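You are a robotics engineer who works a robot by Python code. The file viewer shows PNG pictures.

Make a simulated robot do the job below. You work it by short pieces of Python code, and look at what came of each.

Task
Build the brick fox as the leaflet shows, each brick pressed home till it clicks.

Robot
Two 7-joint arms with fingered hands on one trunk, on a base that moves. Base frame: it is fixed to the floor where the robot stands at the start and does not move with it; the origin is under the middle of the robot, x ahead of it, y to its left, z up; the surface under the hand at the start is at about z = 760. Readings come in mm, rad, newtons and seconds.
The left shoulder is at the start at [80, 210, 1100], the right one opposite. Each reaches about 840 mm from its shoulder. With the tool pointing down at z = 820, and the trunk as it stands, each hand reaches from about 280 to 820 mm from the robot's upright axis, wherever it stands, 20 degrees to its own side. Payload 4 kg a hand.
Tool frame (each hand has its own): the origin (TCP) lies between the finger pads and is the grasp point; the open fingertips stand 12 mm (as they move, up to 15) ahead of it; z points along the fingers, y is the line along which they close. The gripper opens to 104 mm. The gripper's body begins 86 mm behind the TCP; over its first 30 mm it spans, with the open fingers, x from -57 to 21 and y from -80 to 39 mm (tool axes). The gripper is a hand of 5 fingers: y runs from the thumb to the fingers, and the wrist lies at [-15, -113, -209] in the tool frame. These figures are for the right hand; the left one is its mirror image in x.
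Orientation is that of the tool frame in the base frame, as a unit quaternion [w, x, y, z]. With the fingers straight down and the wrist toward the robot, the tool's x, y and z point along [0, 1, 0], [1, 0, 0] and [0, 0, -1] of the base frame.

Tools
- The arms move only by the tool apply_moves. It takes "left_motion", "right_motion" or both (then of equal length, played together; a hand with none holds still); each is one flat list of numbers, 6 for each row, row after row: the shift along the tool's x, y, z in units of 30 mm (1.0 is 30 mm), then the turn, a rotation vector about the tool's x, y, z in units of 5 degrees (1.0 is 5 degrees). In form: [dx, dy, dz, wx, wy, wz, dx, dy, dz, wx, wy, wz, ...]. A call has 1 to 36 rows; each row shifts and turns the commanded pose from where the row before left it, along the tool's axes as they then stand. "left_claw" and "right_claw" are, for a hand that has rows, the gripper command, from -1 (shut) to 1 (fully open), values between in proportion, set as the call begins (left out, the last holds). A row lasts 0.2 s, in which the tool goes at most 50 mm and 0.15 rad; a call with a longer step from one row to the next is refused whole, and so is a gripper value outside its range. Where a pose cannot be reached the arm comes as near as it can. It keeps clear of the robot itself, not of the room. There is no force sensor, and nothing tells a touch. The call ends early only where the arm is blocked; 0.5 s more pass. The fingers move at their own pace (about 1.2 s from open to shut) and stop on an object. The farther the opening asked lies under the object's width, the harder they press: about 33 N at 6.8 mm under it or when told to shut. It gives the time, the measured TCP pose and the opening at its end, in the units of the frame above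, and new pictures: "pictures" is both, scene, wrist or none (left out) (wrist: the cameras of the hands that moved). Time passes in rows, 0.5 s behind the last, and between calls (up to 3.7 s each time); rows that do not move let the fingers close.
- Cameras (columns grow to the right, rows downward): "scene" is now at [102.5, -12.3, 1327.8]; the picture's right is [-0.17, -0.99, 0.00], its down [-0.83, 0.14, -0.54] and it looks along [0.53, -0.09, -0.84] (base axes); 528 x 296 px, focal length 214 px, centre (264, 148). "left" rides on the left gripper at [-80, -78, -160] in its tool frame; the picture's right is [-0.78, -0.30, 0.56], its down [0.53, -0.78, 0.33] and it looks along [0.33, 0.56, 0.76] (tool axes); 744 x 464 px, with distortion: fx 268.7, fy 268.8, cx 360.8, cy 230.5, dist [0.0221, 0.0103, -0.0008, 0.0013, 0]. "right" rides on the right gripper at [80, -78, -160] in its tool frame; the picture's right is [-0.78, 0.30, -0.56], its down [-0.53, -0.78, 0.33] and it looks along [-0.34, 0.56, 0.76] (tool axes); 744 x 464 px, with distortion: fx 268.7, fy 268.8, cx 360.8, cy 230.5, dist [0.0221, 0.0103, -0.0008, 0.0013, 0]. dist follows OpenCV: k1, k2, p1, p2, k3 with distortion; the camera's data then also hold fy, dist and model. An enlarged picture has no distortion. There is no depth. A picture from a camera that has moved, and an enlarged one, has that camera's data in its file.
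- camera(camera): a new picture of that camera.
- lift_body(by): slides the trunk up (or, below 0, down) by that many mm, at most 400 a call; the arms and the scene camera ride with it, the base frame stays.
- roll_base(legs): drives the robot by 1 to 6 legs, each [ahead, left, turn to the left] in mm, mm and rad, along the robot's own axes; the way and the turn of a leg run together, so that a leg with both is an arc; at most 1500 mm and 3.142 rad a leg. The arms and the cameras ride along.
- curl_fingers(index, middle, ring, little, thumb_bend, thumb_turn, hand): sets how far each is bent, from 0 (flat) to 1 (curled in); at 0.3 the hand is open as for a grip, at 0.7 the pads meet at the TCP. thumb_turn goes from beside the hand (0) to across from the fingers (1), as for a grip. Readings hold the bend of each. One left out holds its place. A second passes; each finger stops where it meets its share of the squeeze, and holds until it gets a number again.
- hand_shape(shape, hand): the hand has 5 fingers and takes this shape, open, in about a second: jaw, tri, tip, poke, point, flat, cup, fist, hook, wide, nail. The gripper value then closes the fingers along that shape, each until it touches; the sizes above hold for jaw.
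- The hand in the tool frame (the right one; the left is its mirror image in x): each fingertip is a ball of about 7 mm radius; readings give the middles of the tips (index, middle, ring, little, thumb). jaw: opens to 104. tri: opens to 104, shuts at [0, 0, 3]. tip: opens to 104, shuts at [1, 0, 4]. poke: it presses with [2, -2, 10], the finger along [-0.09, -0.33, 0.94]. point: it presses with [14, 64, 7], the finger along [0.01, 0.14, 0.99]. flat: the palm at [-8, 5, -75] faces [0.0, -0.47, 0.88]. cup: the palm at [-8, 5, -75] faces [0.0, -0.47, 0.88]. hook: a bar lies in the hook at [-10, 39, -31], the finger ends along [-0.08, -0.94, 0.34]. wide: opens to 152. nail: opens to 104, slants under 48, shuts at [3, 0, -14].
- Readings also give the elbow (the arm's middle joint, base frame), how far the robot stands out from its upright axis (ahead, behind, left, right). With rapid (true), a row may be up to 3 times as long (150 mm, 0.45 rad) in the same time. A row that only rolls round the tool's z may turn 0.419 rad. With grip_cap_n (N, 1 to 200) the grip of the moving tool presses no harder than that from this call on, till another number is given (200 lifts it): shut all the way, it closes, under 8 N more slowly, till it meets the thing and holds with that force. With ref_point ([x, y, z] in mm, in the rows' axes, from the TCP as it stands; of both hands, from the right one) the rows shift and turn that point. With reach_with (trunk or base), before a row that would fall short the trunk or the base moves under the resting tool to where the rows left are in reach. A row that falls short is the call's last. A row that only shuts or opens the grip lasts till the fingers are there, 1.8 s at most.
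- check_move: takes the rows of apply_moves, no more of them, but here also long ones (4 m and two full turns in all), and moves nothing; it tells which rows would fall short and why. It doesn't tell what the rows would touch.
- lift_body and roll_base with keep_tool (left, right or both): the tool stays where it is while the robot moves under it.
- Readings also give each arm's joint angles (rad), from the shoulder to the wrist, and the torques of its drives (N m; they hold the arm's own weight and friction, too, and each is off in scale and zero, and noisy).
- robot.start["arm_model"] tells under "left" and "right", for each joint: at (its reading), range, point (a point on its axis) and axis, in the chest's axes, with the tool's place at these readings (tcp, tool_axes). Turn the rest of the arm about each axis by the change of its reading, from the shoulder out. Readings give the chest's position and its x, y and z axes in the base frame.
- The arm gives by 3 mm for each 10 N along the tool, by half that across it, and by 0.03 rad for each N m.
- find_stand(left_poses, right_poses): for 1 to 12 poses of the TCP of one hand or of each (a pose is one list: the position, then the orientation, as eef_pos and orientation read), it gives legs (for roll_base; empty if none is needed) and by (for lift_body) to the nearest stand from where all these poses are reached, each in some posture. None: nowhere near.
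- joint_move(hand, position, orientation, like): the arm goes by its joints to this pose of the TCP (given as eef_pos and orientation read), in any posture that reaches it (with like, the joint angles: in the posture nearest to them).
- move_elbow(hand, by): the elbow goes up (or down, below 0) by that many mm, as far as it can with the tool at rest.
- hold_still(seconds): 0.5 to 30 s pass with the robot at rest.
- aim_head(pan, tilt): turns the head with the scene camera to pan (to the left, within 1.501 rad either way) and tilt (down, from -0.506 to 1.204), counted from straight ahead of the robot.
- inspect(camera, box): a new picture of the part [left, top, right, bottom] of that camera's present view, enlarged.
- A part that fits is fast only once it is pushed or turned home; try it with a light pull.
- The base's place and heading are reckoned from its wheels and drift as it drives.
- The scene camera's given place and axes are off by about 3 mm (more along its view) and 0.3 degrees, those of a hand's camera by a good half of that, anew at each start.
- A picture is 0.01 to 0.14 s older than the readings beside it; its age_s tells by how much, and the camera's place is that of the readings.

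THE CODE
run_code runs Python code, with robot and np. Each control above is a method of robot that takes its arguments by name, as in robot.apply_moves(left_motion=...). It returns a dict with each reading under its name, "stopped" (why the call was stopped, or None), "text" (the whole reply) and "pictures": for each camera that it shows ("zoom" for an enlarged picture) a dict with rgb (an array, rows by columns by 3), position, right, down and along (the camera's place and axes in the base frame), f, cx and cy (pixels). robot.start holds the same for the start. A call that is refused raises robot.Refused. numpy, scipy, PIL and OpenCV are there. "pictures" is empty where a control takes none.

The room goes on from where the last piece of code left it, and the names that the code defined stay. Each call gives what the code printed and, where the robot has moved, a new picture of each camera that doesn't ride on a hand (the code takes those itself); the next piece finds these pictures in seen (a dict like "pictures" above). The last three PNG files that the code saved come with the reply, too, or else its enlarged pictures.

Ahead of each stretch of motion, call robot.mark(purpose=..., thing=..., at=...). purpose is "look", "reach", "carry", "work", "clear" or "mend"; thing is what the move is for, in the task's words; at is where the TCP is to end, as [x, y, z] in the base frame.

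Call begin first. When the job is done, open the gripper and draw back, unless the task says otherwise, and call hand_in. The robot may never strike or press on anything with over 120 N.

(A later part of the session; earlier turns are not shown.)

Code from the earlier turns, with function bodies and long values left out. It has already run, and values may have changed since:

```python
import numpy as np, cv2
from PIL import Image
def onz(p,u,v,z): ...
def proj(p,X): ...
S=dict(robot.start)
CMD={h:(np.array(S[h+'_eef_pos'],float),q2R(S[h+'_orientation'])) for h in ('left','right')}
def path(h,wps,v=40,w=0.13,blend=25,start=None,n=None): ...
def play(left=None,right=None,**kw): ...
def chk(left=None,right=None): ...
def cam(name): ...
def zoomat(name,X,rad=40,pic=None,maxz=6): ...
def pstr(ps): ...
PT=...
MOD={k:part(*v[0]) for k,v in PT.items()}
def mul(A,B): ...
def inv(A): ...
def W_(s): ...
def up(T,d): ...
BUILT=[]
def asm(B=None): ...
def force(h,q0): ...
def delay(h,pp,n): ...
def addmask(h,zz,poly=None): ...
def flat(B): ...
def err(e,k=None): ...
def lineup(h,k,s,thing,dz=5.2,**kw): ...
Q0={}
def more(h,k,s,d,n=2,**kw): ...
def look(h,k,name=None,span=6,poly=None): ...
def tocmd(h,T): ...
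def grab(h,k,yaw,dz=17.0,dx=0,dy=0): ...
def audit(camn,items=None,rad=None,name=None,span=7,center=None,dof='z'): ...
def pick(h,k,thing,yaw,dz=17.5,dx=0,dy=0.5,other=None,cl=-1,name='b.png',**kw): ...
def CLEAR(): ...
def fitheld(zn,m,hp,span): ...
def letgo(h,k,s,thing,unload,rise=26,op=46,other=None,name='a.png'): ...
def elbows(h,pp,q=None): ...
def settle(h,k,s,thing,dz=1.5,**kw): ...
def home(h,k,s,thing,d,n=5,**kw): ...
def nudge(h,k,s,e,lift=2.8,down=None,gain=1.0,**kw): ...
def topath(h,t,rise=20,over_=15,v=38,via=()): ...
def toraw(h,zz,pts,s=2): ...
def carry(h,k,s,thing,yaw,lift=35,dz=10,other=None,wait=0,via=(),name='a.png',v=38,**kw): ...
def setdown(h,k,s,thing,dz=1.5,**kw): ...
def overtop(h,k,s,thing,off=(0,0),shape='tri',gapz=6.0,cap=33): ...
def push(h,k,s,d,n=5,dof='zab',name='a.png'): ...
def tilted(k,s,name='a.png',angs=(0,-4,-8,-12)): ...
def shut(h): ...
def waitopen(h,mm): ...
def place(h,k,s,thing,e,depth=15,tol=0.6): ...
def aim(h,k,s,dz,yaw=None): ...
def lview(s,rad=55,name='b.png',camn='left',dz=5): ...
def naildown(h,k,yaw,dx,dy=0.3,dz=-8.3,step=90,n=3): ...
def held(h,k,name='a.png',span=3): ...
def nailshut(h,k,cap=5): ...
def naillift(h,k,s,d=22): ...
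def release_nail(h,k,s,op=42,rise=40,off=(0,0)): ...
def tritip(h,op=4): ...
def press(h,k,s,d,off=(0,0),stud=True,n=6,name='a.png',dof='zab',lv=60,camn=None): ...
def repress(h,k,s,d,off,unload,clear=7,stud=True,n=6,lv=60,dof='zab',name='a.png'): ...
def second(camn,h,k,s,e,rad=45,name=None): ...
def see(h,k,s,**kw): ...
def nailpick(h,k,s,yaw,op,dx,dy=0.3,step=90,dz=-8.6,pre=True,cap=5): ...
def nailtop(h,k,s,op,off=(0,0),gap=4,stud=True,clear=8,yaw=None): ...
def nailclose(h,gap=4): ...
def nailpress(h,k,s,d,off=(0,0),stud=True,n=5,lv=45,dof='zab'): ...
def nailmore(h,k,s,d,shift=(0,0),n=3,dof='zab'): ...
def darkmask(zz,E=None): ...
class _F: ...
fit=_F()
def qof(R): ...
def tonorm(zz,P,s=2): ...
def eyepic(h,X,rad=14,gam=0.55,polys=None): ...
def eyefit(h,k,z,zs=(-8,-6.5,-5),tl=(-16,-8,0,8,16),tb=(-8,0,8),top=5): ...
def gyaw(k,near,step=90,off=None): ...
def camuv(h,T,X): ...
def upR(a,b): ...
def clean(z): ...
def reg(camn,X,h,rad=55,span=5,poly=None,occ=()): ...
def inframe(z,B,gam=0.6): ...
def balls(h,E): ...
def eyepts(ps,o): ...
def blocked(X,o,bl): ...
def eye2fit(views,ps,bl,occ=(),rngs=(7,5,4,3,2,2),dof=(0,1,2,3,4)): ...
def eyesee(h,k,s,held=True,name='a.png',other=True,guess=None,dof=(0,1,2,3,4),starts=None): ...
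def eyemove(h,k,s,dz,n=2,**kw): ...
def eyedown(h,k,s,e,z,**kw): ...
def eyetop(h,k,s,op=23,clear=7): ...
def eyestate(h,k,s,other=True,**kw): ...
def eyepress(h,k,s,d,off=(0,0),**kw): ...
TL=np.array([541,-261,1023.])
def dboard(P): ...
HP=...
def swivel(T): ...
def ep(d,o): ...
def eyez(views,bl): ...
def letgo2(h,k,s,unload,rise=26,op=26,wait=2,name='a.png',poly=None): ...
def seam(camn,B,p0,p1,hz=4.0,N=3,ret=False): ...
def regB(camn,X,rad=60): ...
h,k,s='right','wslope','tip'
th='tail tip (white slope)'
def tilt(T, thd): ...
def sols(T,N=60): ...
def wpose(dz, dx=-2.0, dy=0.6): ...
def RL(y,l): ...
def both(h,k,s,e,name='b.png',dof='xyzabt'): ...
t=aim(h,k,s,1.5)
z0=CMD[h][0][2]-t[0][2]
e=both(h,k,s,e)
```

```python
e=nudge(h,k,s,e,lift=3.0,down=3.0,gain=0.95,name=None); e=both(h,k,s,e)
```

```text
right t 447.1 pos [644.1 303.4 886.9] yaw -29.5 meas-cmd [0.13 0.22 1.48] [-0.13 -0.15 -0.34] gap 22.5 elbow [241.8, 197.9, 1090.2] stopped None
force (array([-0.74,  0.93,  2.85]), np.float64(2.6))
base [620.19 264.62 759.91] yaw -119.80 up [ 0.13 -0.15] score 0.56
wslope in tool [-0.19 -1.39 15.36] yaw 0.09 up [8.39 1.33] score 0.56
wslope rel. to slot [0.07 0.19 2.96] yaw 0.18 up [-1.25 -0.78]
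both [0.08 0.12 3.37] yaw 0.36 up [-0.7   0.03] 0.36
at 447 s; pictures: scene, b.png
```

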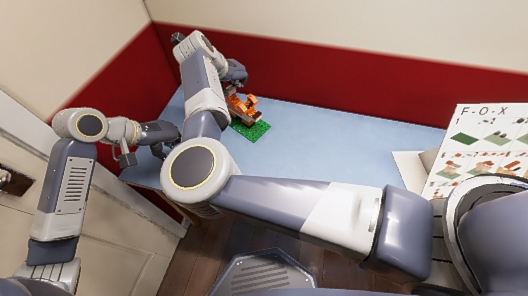

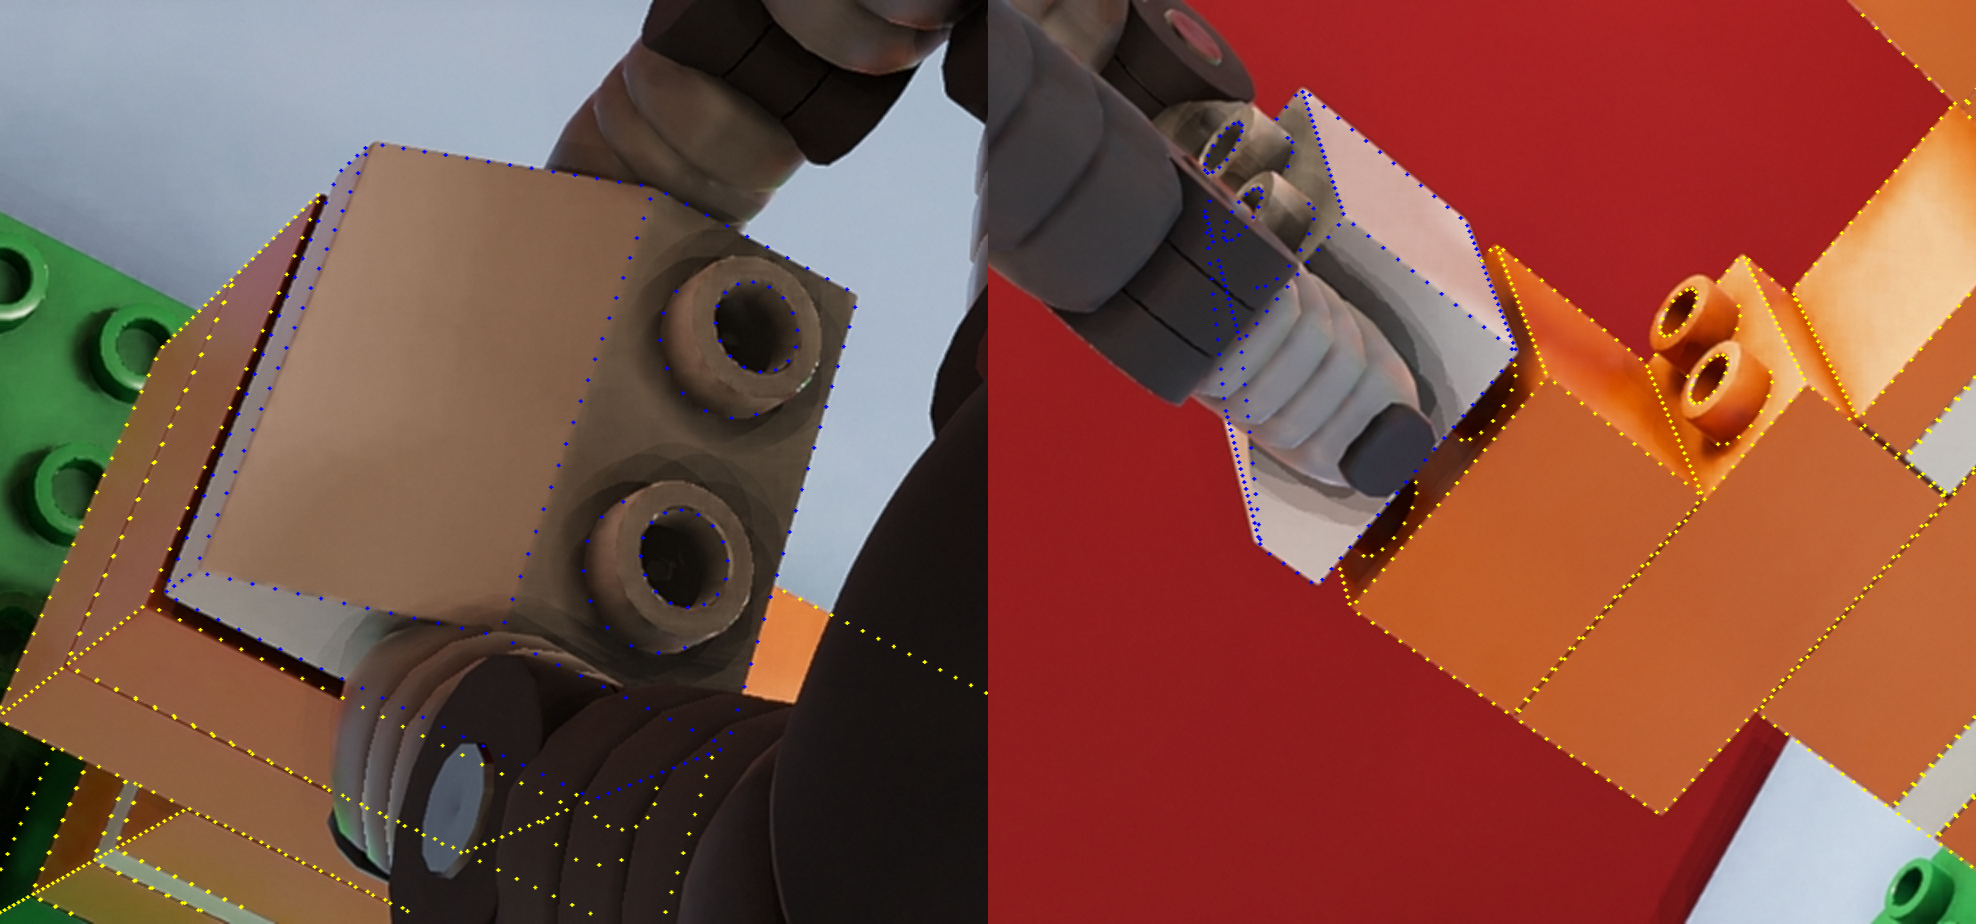

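```python
e=home(h,k,s,th,15,name=None); e=both(h,k,s,e); print(S['right_fingertips'][0],S['right_fingertips'][4]); lview(s,28,'a.png',camn='left',dz=0)
```

```text
right t 448.2 pos [644.  303.2 882.3] yaw -29.2 meas-cmd [ 0.03  0.02 11.88] [-0.11 -0.69  0.03] gap 22.6 elbow [235.8, 197.3, 1089.6] stopped None
force (array([-1.2 ,  0.79, 19.38]), np.float64(18.8))
base [620.   264.04 760.13] yaw -119.89 up [0.21 0.03] score 0.57
wslope in tool [-0.12 -1.11 14.17] yaw 0.42 up [10.    0.91] score 0.61
wslope rel. to slot [-0.01 -0.04 -0.51] yaw 0.30 up [-0.1   0.09]
seat wslope [ 0.   -0.   -0.43] yaw 0.00 up [-0. -0.] score 0.52
both [ 0.01  0.08 -0.11] yaw 0.27 up [0.28 0.15] 0.39
[-0.5, 19.6, 3.9] [1.1, -20.9, 2.9]
at 448 s; pictures: scene, b.png, a.png
```

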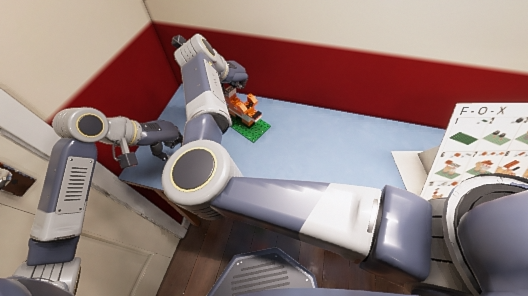

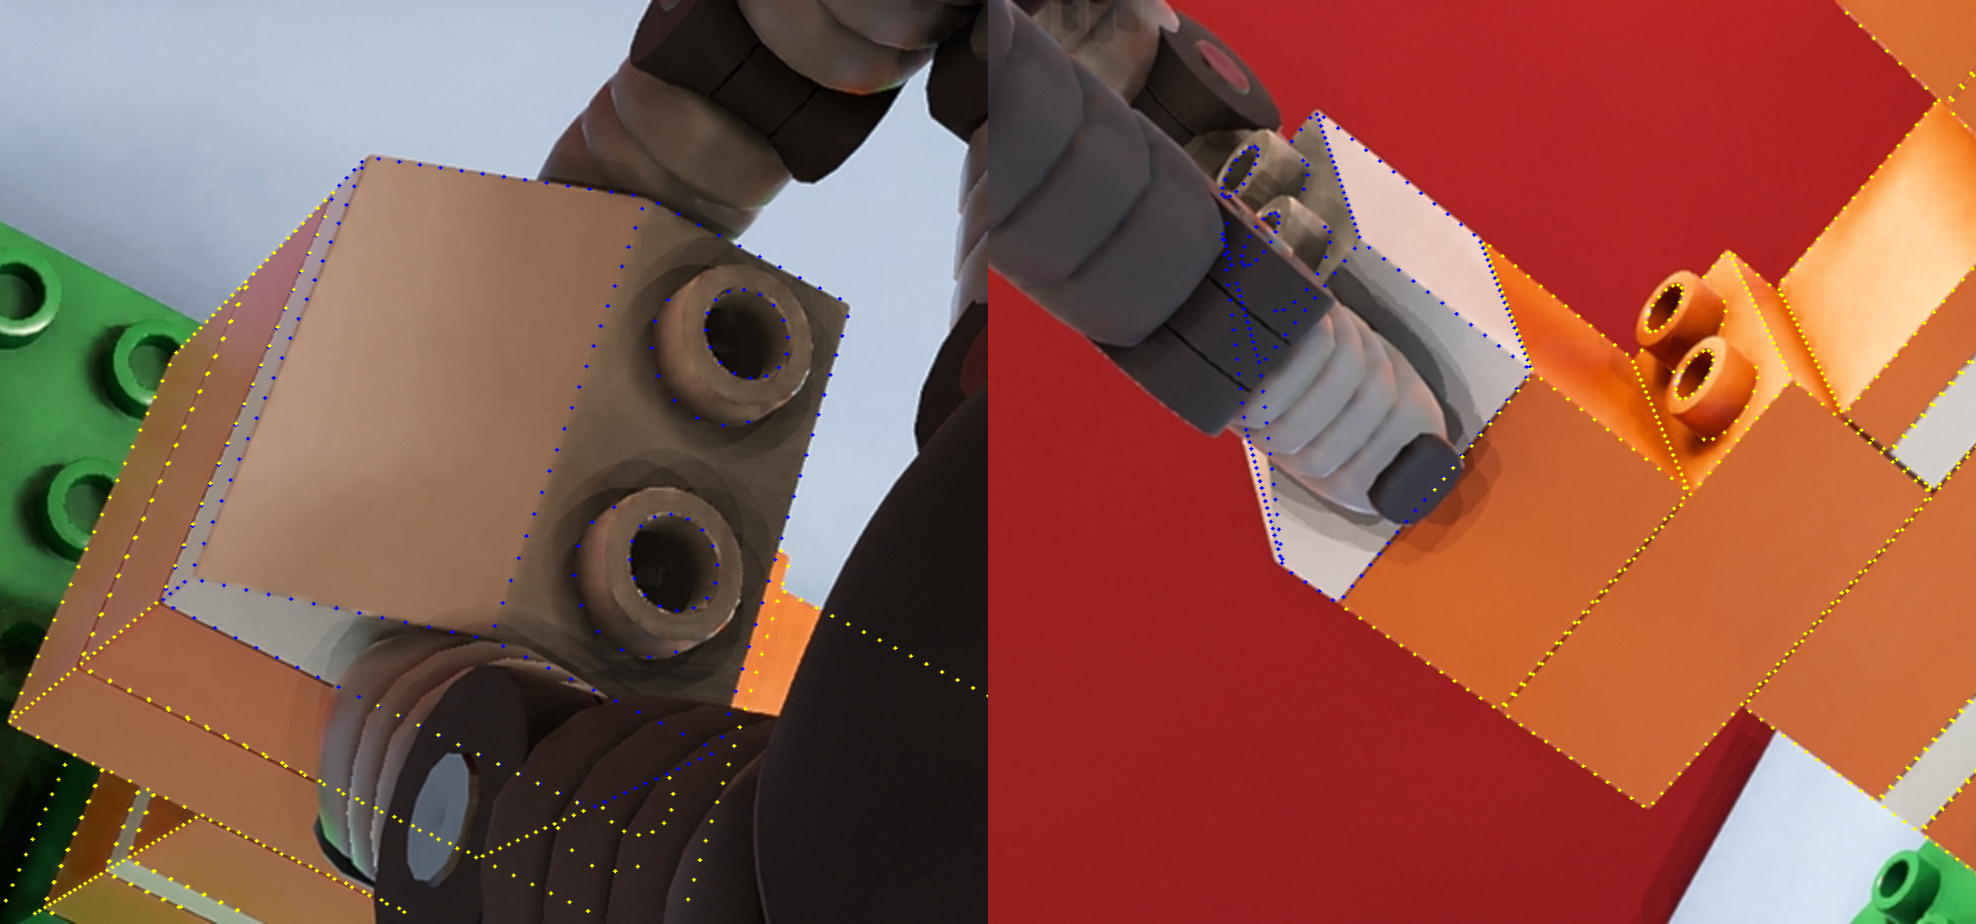

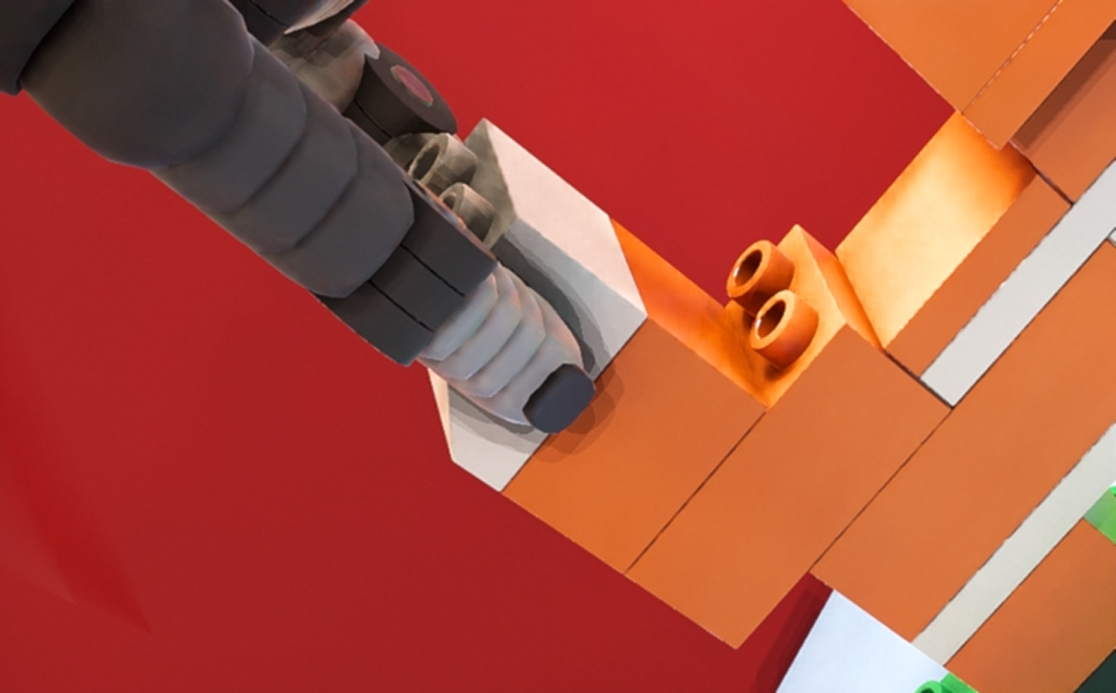

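```python
letgo2(h,k,s,11.0,rise=36,op=50,wait=2); BUILT.append((k,s)); out=audit('left',BUILT,rad=85,name='b.png',dof='zab')
```

```text
right t 448.9 pos [642.8 303.8 884.2] yaw -29.1 meas-cmd [-1.17  0.62  2.78] [-0.3  -0.14  0.07] gap 22.4 elbow [241.8, 200.4, 1088.2] stopped None
right t 451.3 pos [644.9 303.1 919. ] yaw -29.1 meas-cmd [ 0.93 -0.08  1.58] [-0.3  -0.14  0.07] gap 50.9 elbow [237.9, 199.1, 1109.7] stopped None
base [620.56 264.7  761.43] yaw -119.82 up [ 0.08 -0.08] score 0.49
seat wslope [-0.  -0.  -0.4] yaw -0.00 up [ 0. -0.] score 0.57
left base [620.29 264.36 760.55] yaw -119.77 up [0.08 0.03] 0.50
seat blackB [ 0.   -0.    0.02] yaw 0.00 up [-0.57  0.72] score 0.60
seat blackA [ 0.  -0.   0.2] yaw 0.00 up [-0.41  0.29] score 0.70
seat orangeA [ 0.   -0.    0.49] yaw 0.00 up [ 0.35 -1.47] score 0.68
seat orangeB [ 0.   -0.    2.41] yaw -0.05 up [-0.56 -8.86] score 0.49
seat wplateA [ 0.01 -0.01 13.35] yaw 0.02 up [  0.19 -28.46] score 0.59
seat white22 [-0.    0.   -0.92] yaw 0.01 up [-0.21  2.55] score 0.72
seat o24 [-0.    0.   -0.54] yaw 0.00 up [0.03 2.85] score 0.64
seat wplateB [-0.   0.  -0.4] yaw 0.00 up [0.05 3.28] score 0.66
seat o23 [ 0.   -0.    0.39] yaw -0.00 up [-0.12 -0.27] score 0.56
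seat oplate22 [ 0.   -0.    0.42] yaw -0.00 up [0.41 0.8 ] score 0.48
seat otile [ 0.   -0.    0.51] yaw 0.00 up [0.06 0.01] score 0.78
seat orangeC [ 0.01 -0.01 10.25] yaw 0.54 up [  1.38 -40.88] score 0.55
seat btile [-0.   -0.    0.26] yaw -0.00 up [-0.43 -1.1 ] score 0.64
seat oplate24 [  0.01   0.02 -13.74] yaw -0.27 up [23.47  1.29] score 0.45
seat eyeB [ 0.   -0.    0.52] yaw 0.00 up [-0.43  0.69] score 0.45
seat eyeA [ 0.   -0.    0.31] yaw -0.06 up [-1.43 -4.2 ] score 0.52
seat slopeA [ 0.   -0.    0.97] yaw -0.00 up [-0.05 -1.59] score 0.46
seat slopeB [ 0.   -0.    1.07] yaw 0.01 up [ 0.36 -2.52] score 0.45
seat orangeD [ 0.   -0.    0.54] yaw 0.00 up [0.03 0.44] score 0.74
seat wslope [-0.    0.    0.94] yaw 0.01 up [-1.03  0.83] score 0.50
at 451 s; pictures: scene, a.png, b.png
```

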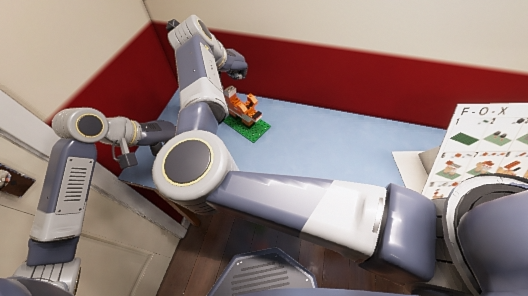

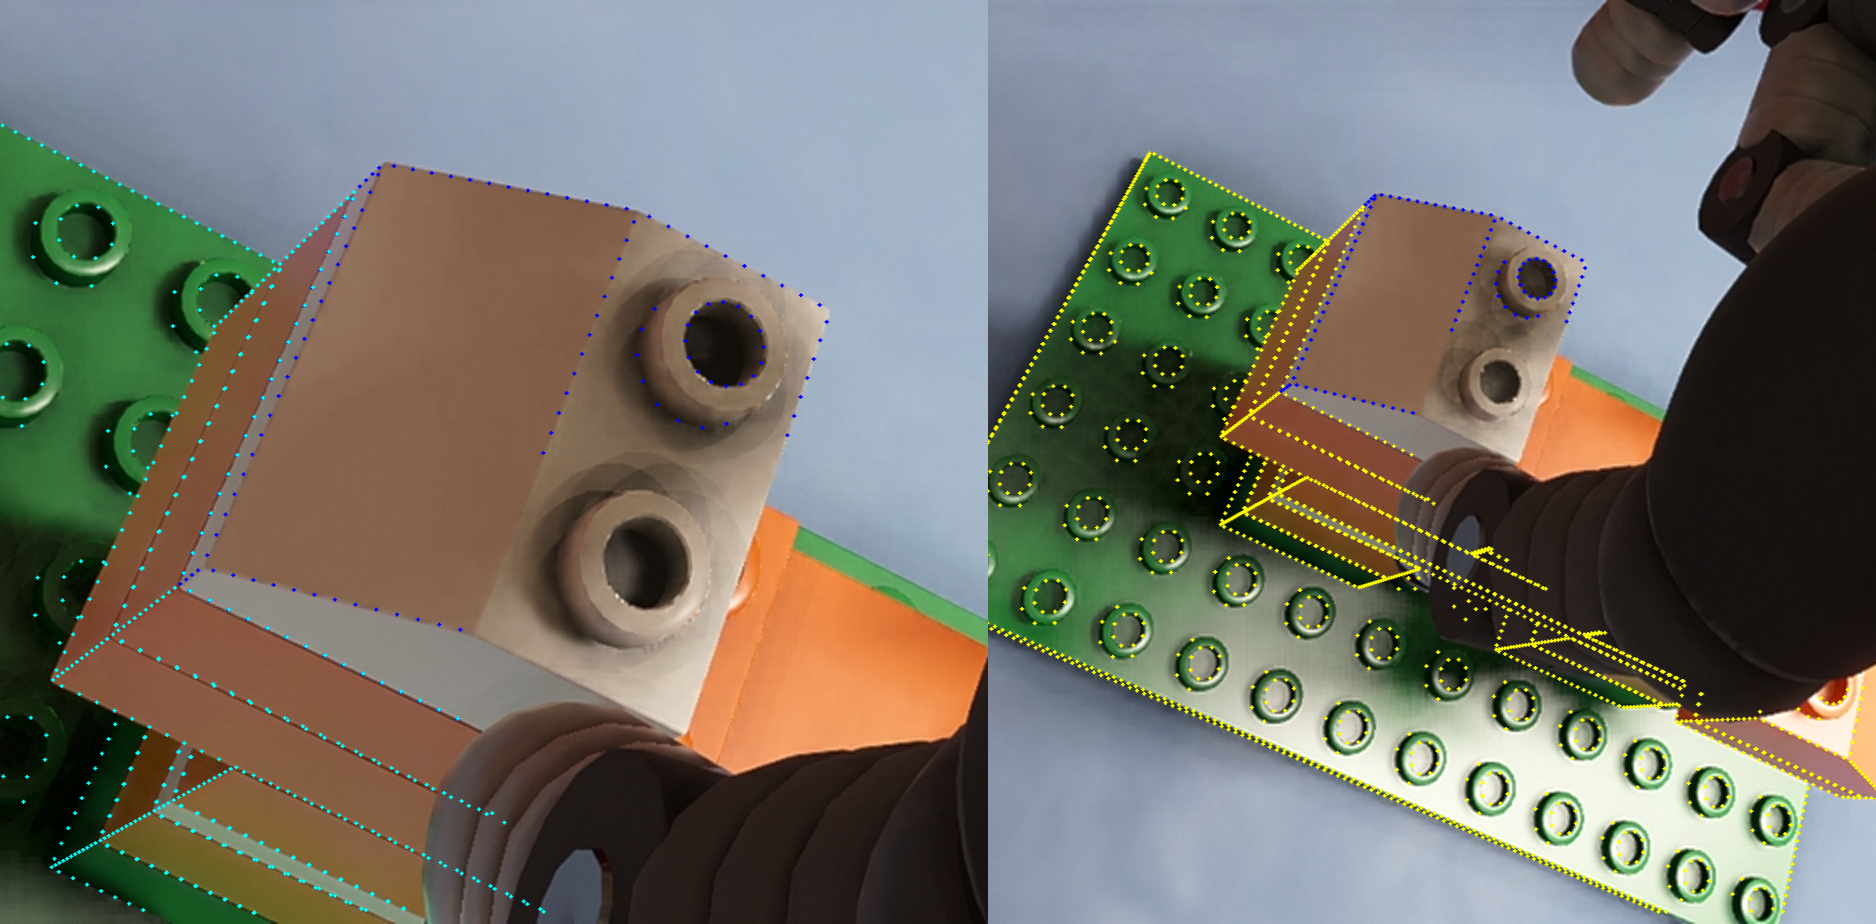

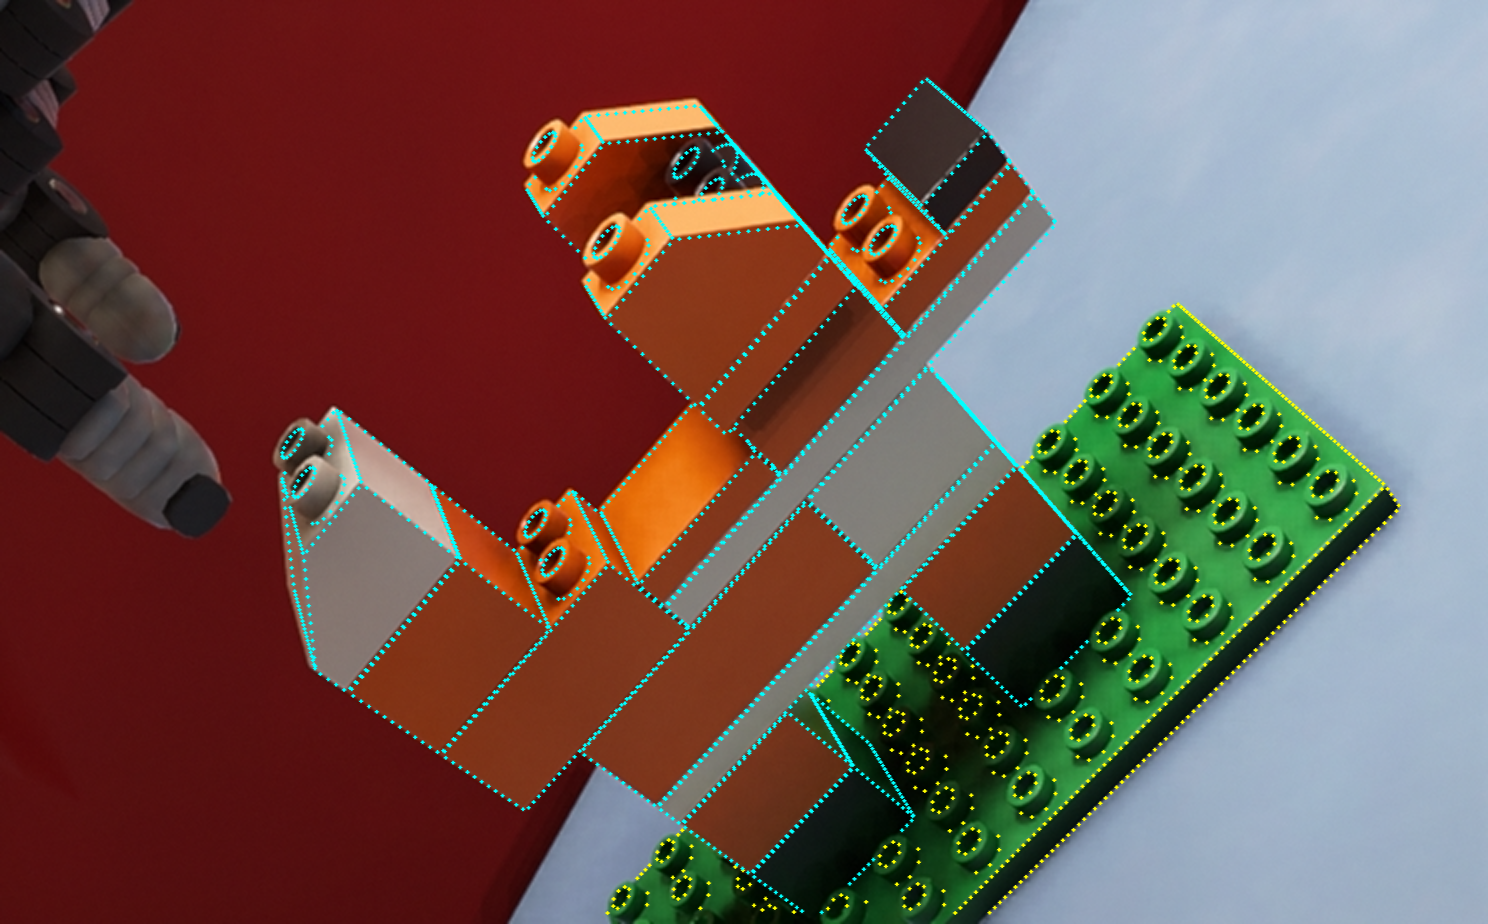

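```python
BL_,zz=regB('left',W_('neck')[0]-PT['base'][1][1][:,0]*25,85); keep=PT['base'][1]; PT['base'][1]=BL_
for kk,ss in BUILT:
    others=[o for o,(k2,s2) in zip(asm(),[(0,0)]+BUILT) if s2!=ss]; o=fit([zz],[(MOD[kk],W_(ss))],'z',rngs=(2,2),verbose=False,occ=others); print(ss,'%.2f'%mul(inv(W_(ss)),o[0][1])[0][2],'(%.2f)'%fit.score,end='; ')
pp=cam('left')
for nm,P in (('a.png',(-35,-16,85)),('b.png',(40,-16,90)),('c.png',(0,-16,30))):
    z=zoomat('left',BL_[0]+BL_[1]@np.array(P,float),48,pp); Image.fromarray(cv2.resize((255*(z['rgb']/255.)**0.75).astype(np.uint8),None,fx=2,fy=2,interpolation=cv2.INTER_CUBIC)).save(nm)
PT['base'][1]=keep
```

```text
left [619.47 264.92 761.36] yaw -119.65 up [ 0.14 -0.22] 0.50
foot_f 0.12 (0.61); foot_r 0.02 (0.69); leg_r 0.02 (0.62); leg_f 0.13 (0.54); belly -0.02 (0.56); chest -0.21 (0.52); body 0.14 (0.39); neck 0.24 (0.60); rump -0.10 (0.49); snout 0.04 (0.48); back 0.03 (0.77); head -0.11 (0.58); nose 0.03 (0.58); brow -0.09 (0.48); eye1 -0.03 (0.38); eye2 -0.09 (0.38); ear1 0.12 (0.38); ear2 0.21 (0.43); tail 0.01 (0.74); tip -0.19 (0.45);
at 451 s; pictures: a.png, b.png, c.png
```

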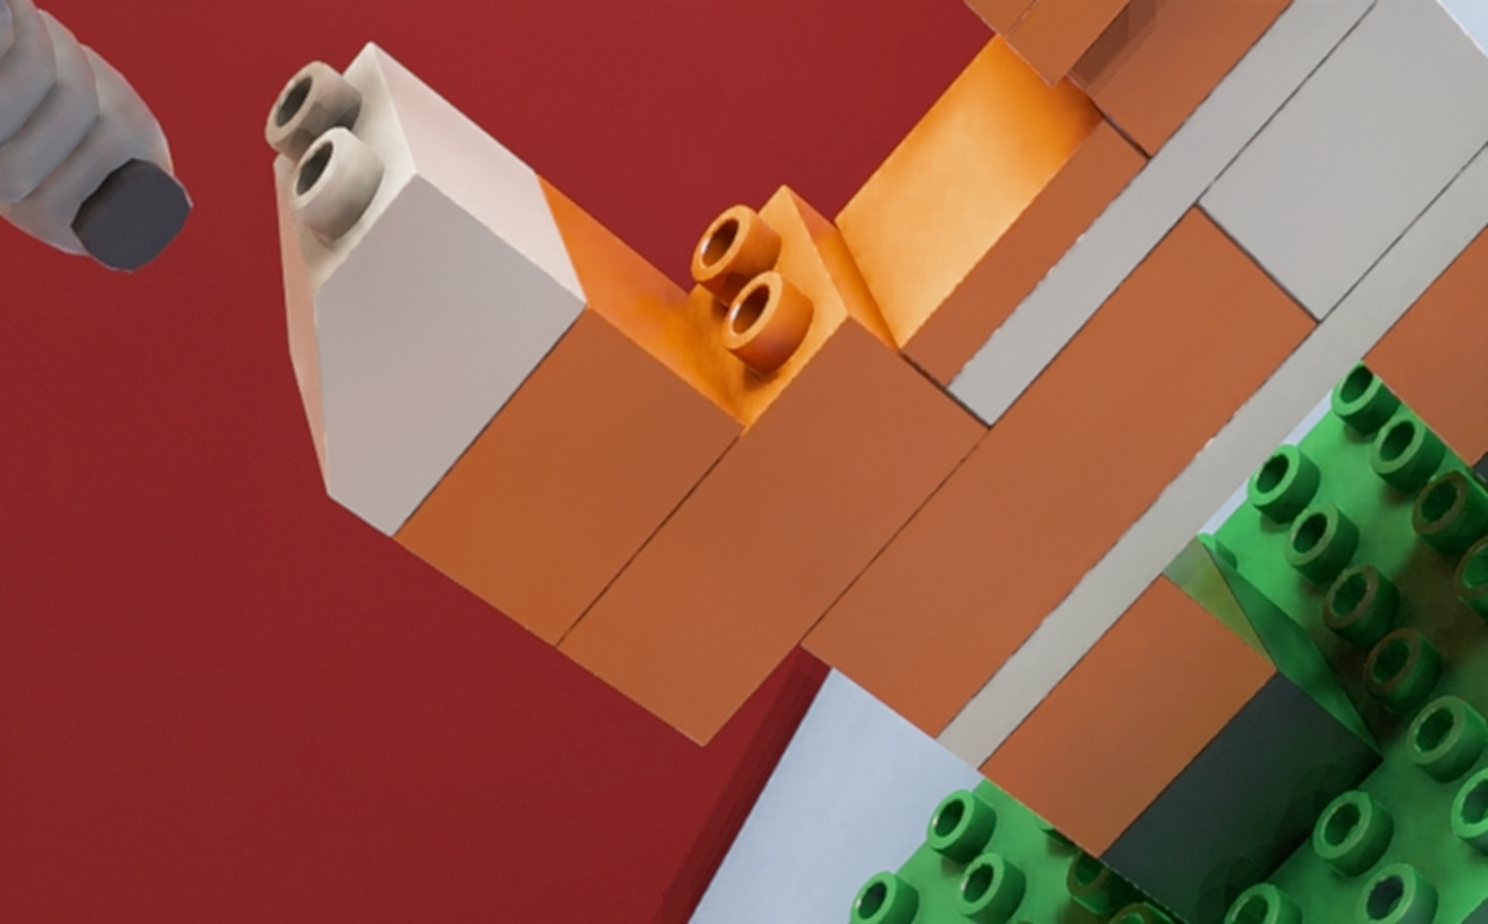

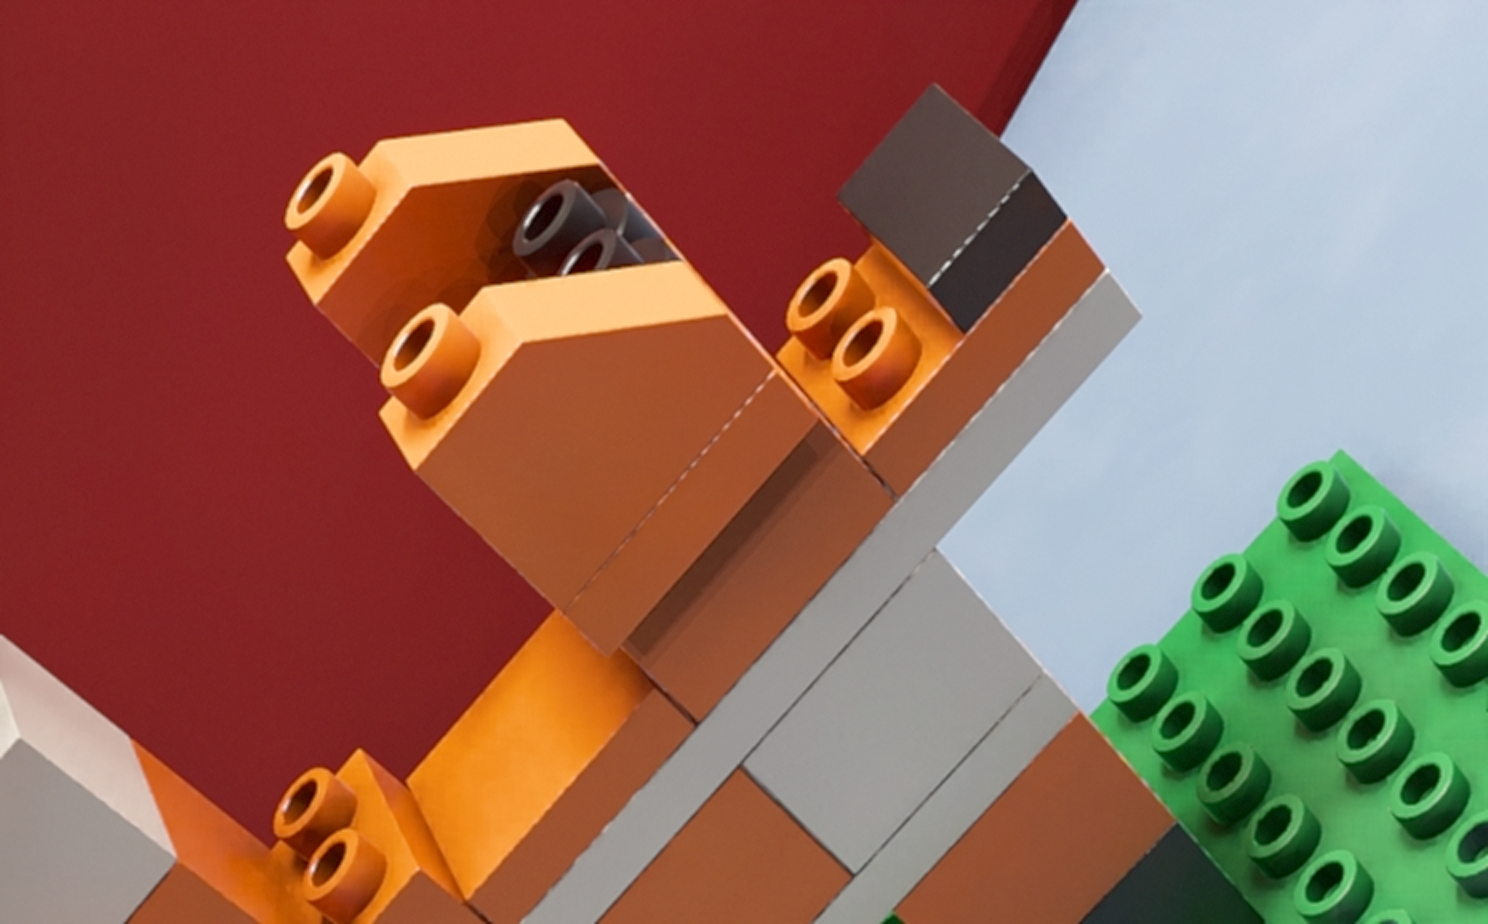

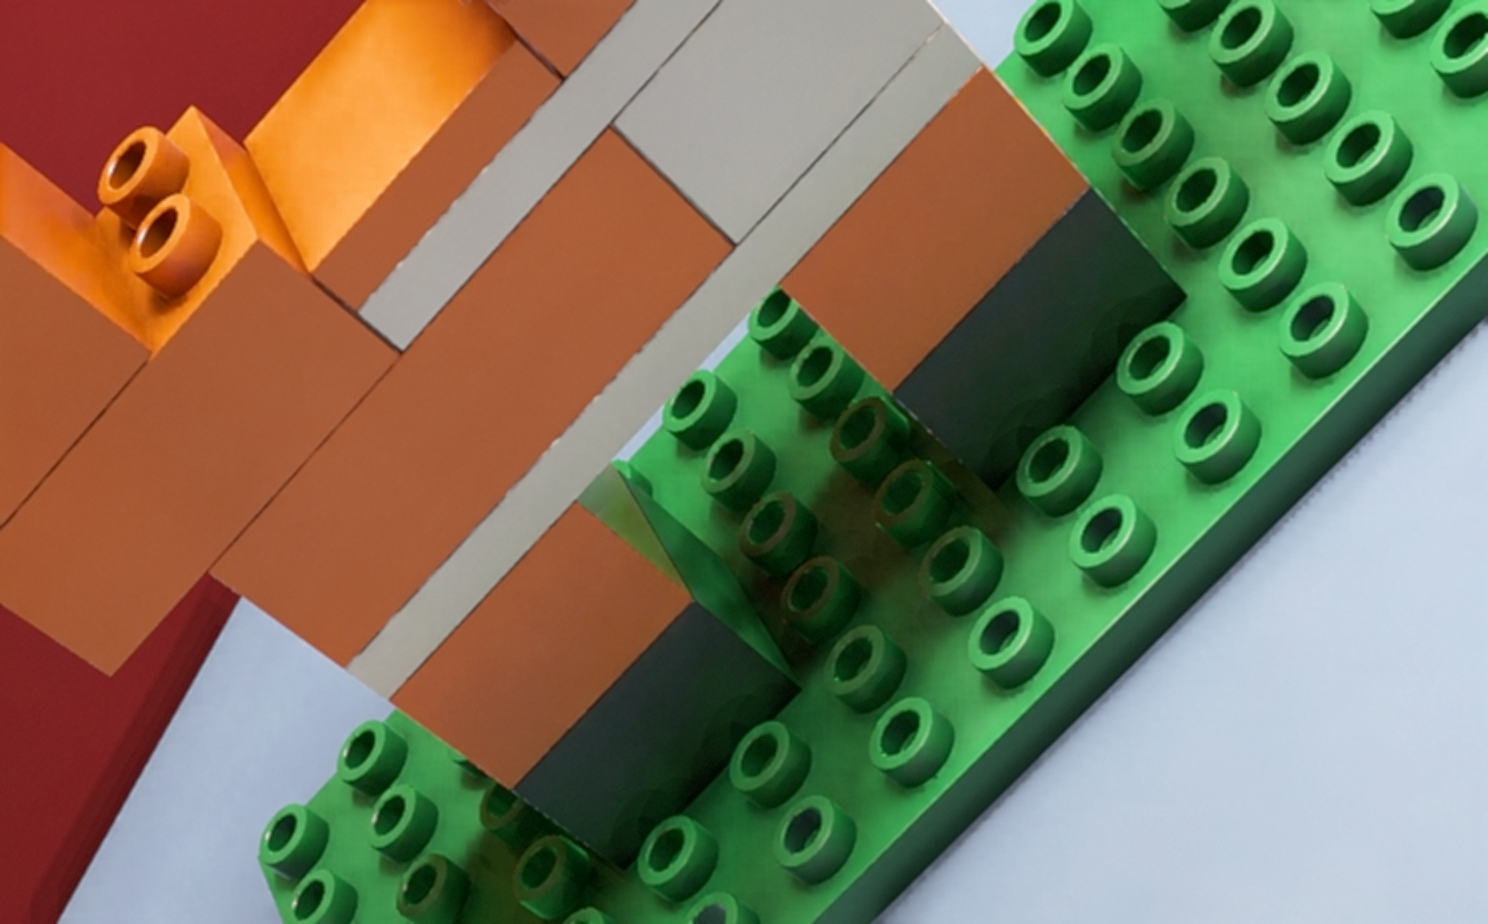

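```python
tF=(np.array([570,30,925.]),RL(30,5))
pr=path('right',[(np.array([632,255,932.]),RL(-20,8)),tF],v=44,blend=20); r=chk(right=pr)
print([int(dboard(p+HP@R.T).min()) for p,R in pr])
if 'short' not in r['text']:
    robot.mark(purpose='clear',thing='brick fox',at=[float(x) for x in tF[0]])
    play(right=pr,left=[CMD['left']],right_claw=1,left_claw=1)
    pp=cam('scene'); z=zoomat('scene',PT['base'][1][0]+[0,0,60],110,pp); Image.fromarray(cv2.resize(z['rgb'],None,fx=2.5,fy=2.5,interpolation=cv2.INTER_CUBIC)).save('a.png')
    Image.fromarray(np.hstack([cam('left')['rgb'],cam('right')['rgb']])).save('b.png')
```

```text
every row is in reach
right fingertips at the last pose, as now bent (base frame): [[597.0, 46.0, 922.0], [573.0, 18.0, 972.0], [578.0, 0.0, 980.0], [584.0, -11.0, 985.0], [541.0, 12.0, 923.0]]
[465, 441, 419, 389, 351, 314, 278, 244, 210, 199]
left t 453.8 pos [407.4 406.4 835.4] yaw -37.8 meas-cmd [2.4 1.4 0.4] [-0.25  0.26  0.21] gap 104.0 elbow [59.9, 487.1, 899.9] stopped None
right t 453.8 pos [569.4  29.3 928. ] yaw 29.9 meas-cmd [-0.6 -0.7  3. ] [-0.13 -0.03 -0.06] gap 96.9 elbow [304.9, 179.8, 1169.9] stopped None
at 457 s; pictures: scene, a.png, b.png
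```

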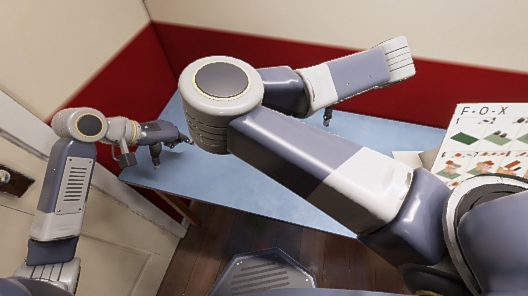

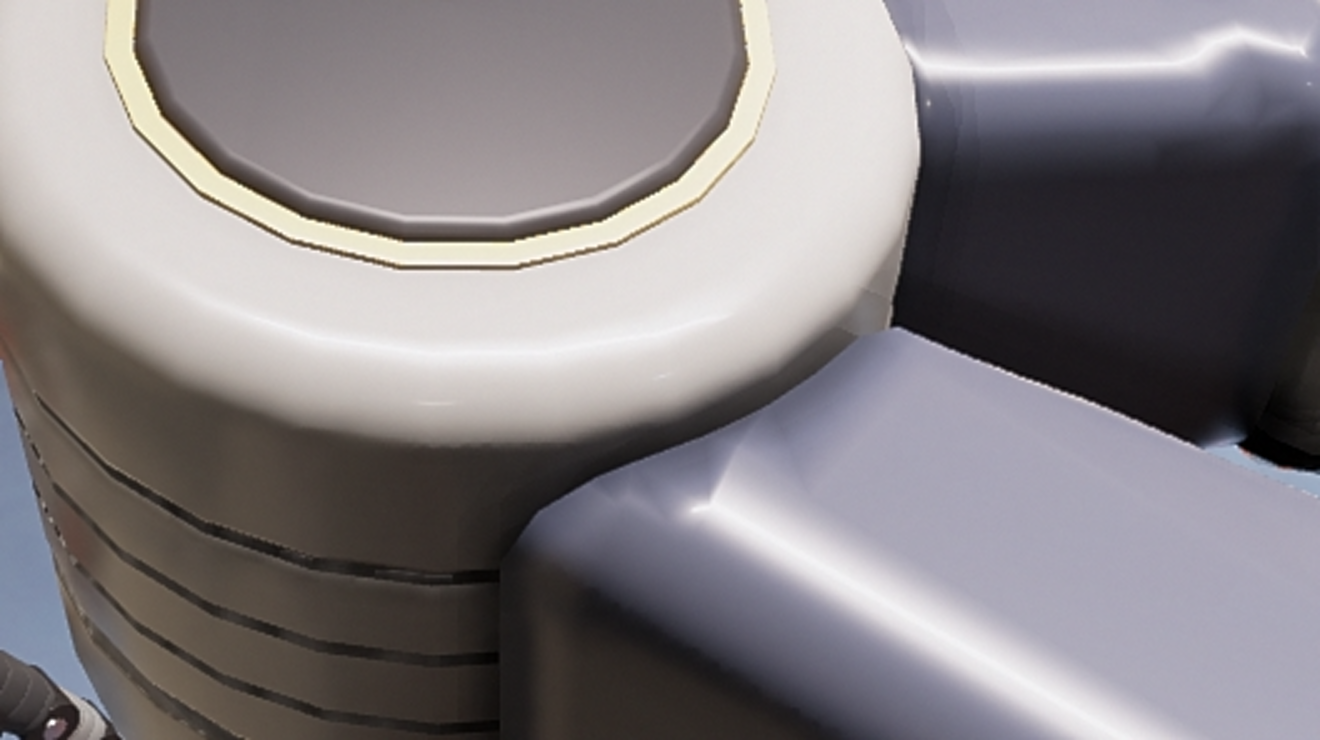

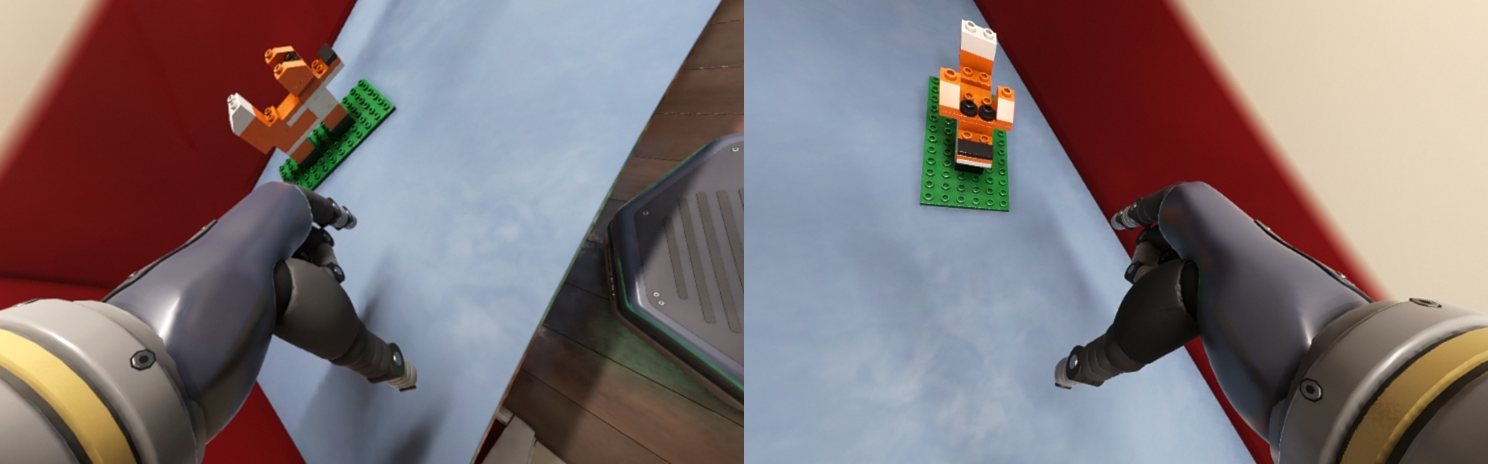

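```python
BR_,zz=regB('right',W_('head')[0],70); keep=PT['base'][1]; PT['base'][1]=BR_
for kk,ss in BUILT[7:]:
    others=[o for o,(k2,s2) in zip(asm(),[(0,0)]+BUILT) if s2!=ss]; o=fit([zz],[(MOD[kk],W_(ss))],'z',rngs=(2,2),verbose=False,occ=others); print(ss,'%.2f'%mul(inv(W_(ss)),o[0][1])[0][2],'(%.2f)'%fit.score,end='; ')
print(); pp=cam('right'); z=zoomat('right',W_('eye1')[0]+[0,0,-5],50,pp); Image.fromarray(cv2.resize(z['rgb'],None,fx=2,fy=2,interpolation=cv2.INTER_CUBIC)).save('a.png')
p0=robot.start['pictures']['scene']; im=cv2.resize(p0['rgb'],None,fx=3,fy=3,interpolation=cv2.INTER_CUBIC)
B=flat(PT['base'][1]); cs=[B[0]*[1,1,0]+[0,0,766]+B[1]@np.array([a,b,0.]) for a,b in ((96,48),(96,-48),(-96,-48),(-96,48))]
cv2.polylines(im,[(proj(p0,cs)*3).astype(np.int32)],True,(255,255,0),1); Image.fromarray(im).save('b.png')
print(proj(cam('scene'),TL))
g=p0['rgb'].astype(int); m=(g[...,1]>g[...,0]+35)&(g[...,1]>g[...,2]+25); vv,uu=np.nonzero(m); P=np.array([onz(p0,u+.5,v+.5,766) for u,v in zip(uu,vv)]); P=P[np.linalg.norm(P[:,:2]-B[0][:2],axis=1)<150]
if len(P): print(len(P),cv2.minAreaRect(P[:,:2].astype(np.float32)),pstr(B))
```

```text
right [619.23 263.33 761.06] yaw -119.83 up [0.15 0.04] 0.55
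neck 0.53 (0.40); rump -0.06 (0.55); snout 0.18 (0.56); back 0.21 (0.92); head -0.27 (0.71); nose -0.11 (0.68); brow -0.15 (0.55); eye1 -0.08 (0.55); eye2 -0.10 (0.54); ear1 0.24 (0.65); ear2 0.18 (0.65); tail 0.08 (0.62); tip -0.22 (0.78); 
[[459.16 103.6 ]]
1226 ((624.5667724609375, 251.79457092285156), (191.5894317626953, 95.16529083251953), 62.560142517089844) [619.23 263.33 761.06] yaw -119.83 up [ 0. -0.]
at 463 s; pictures: a.png, b.png
```

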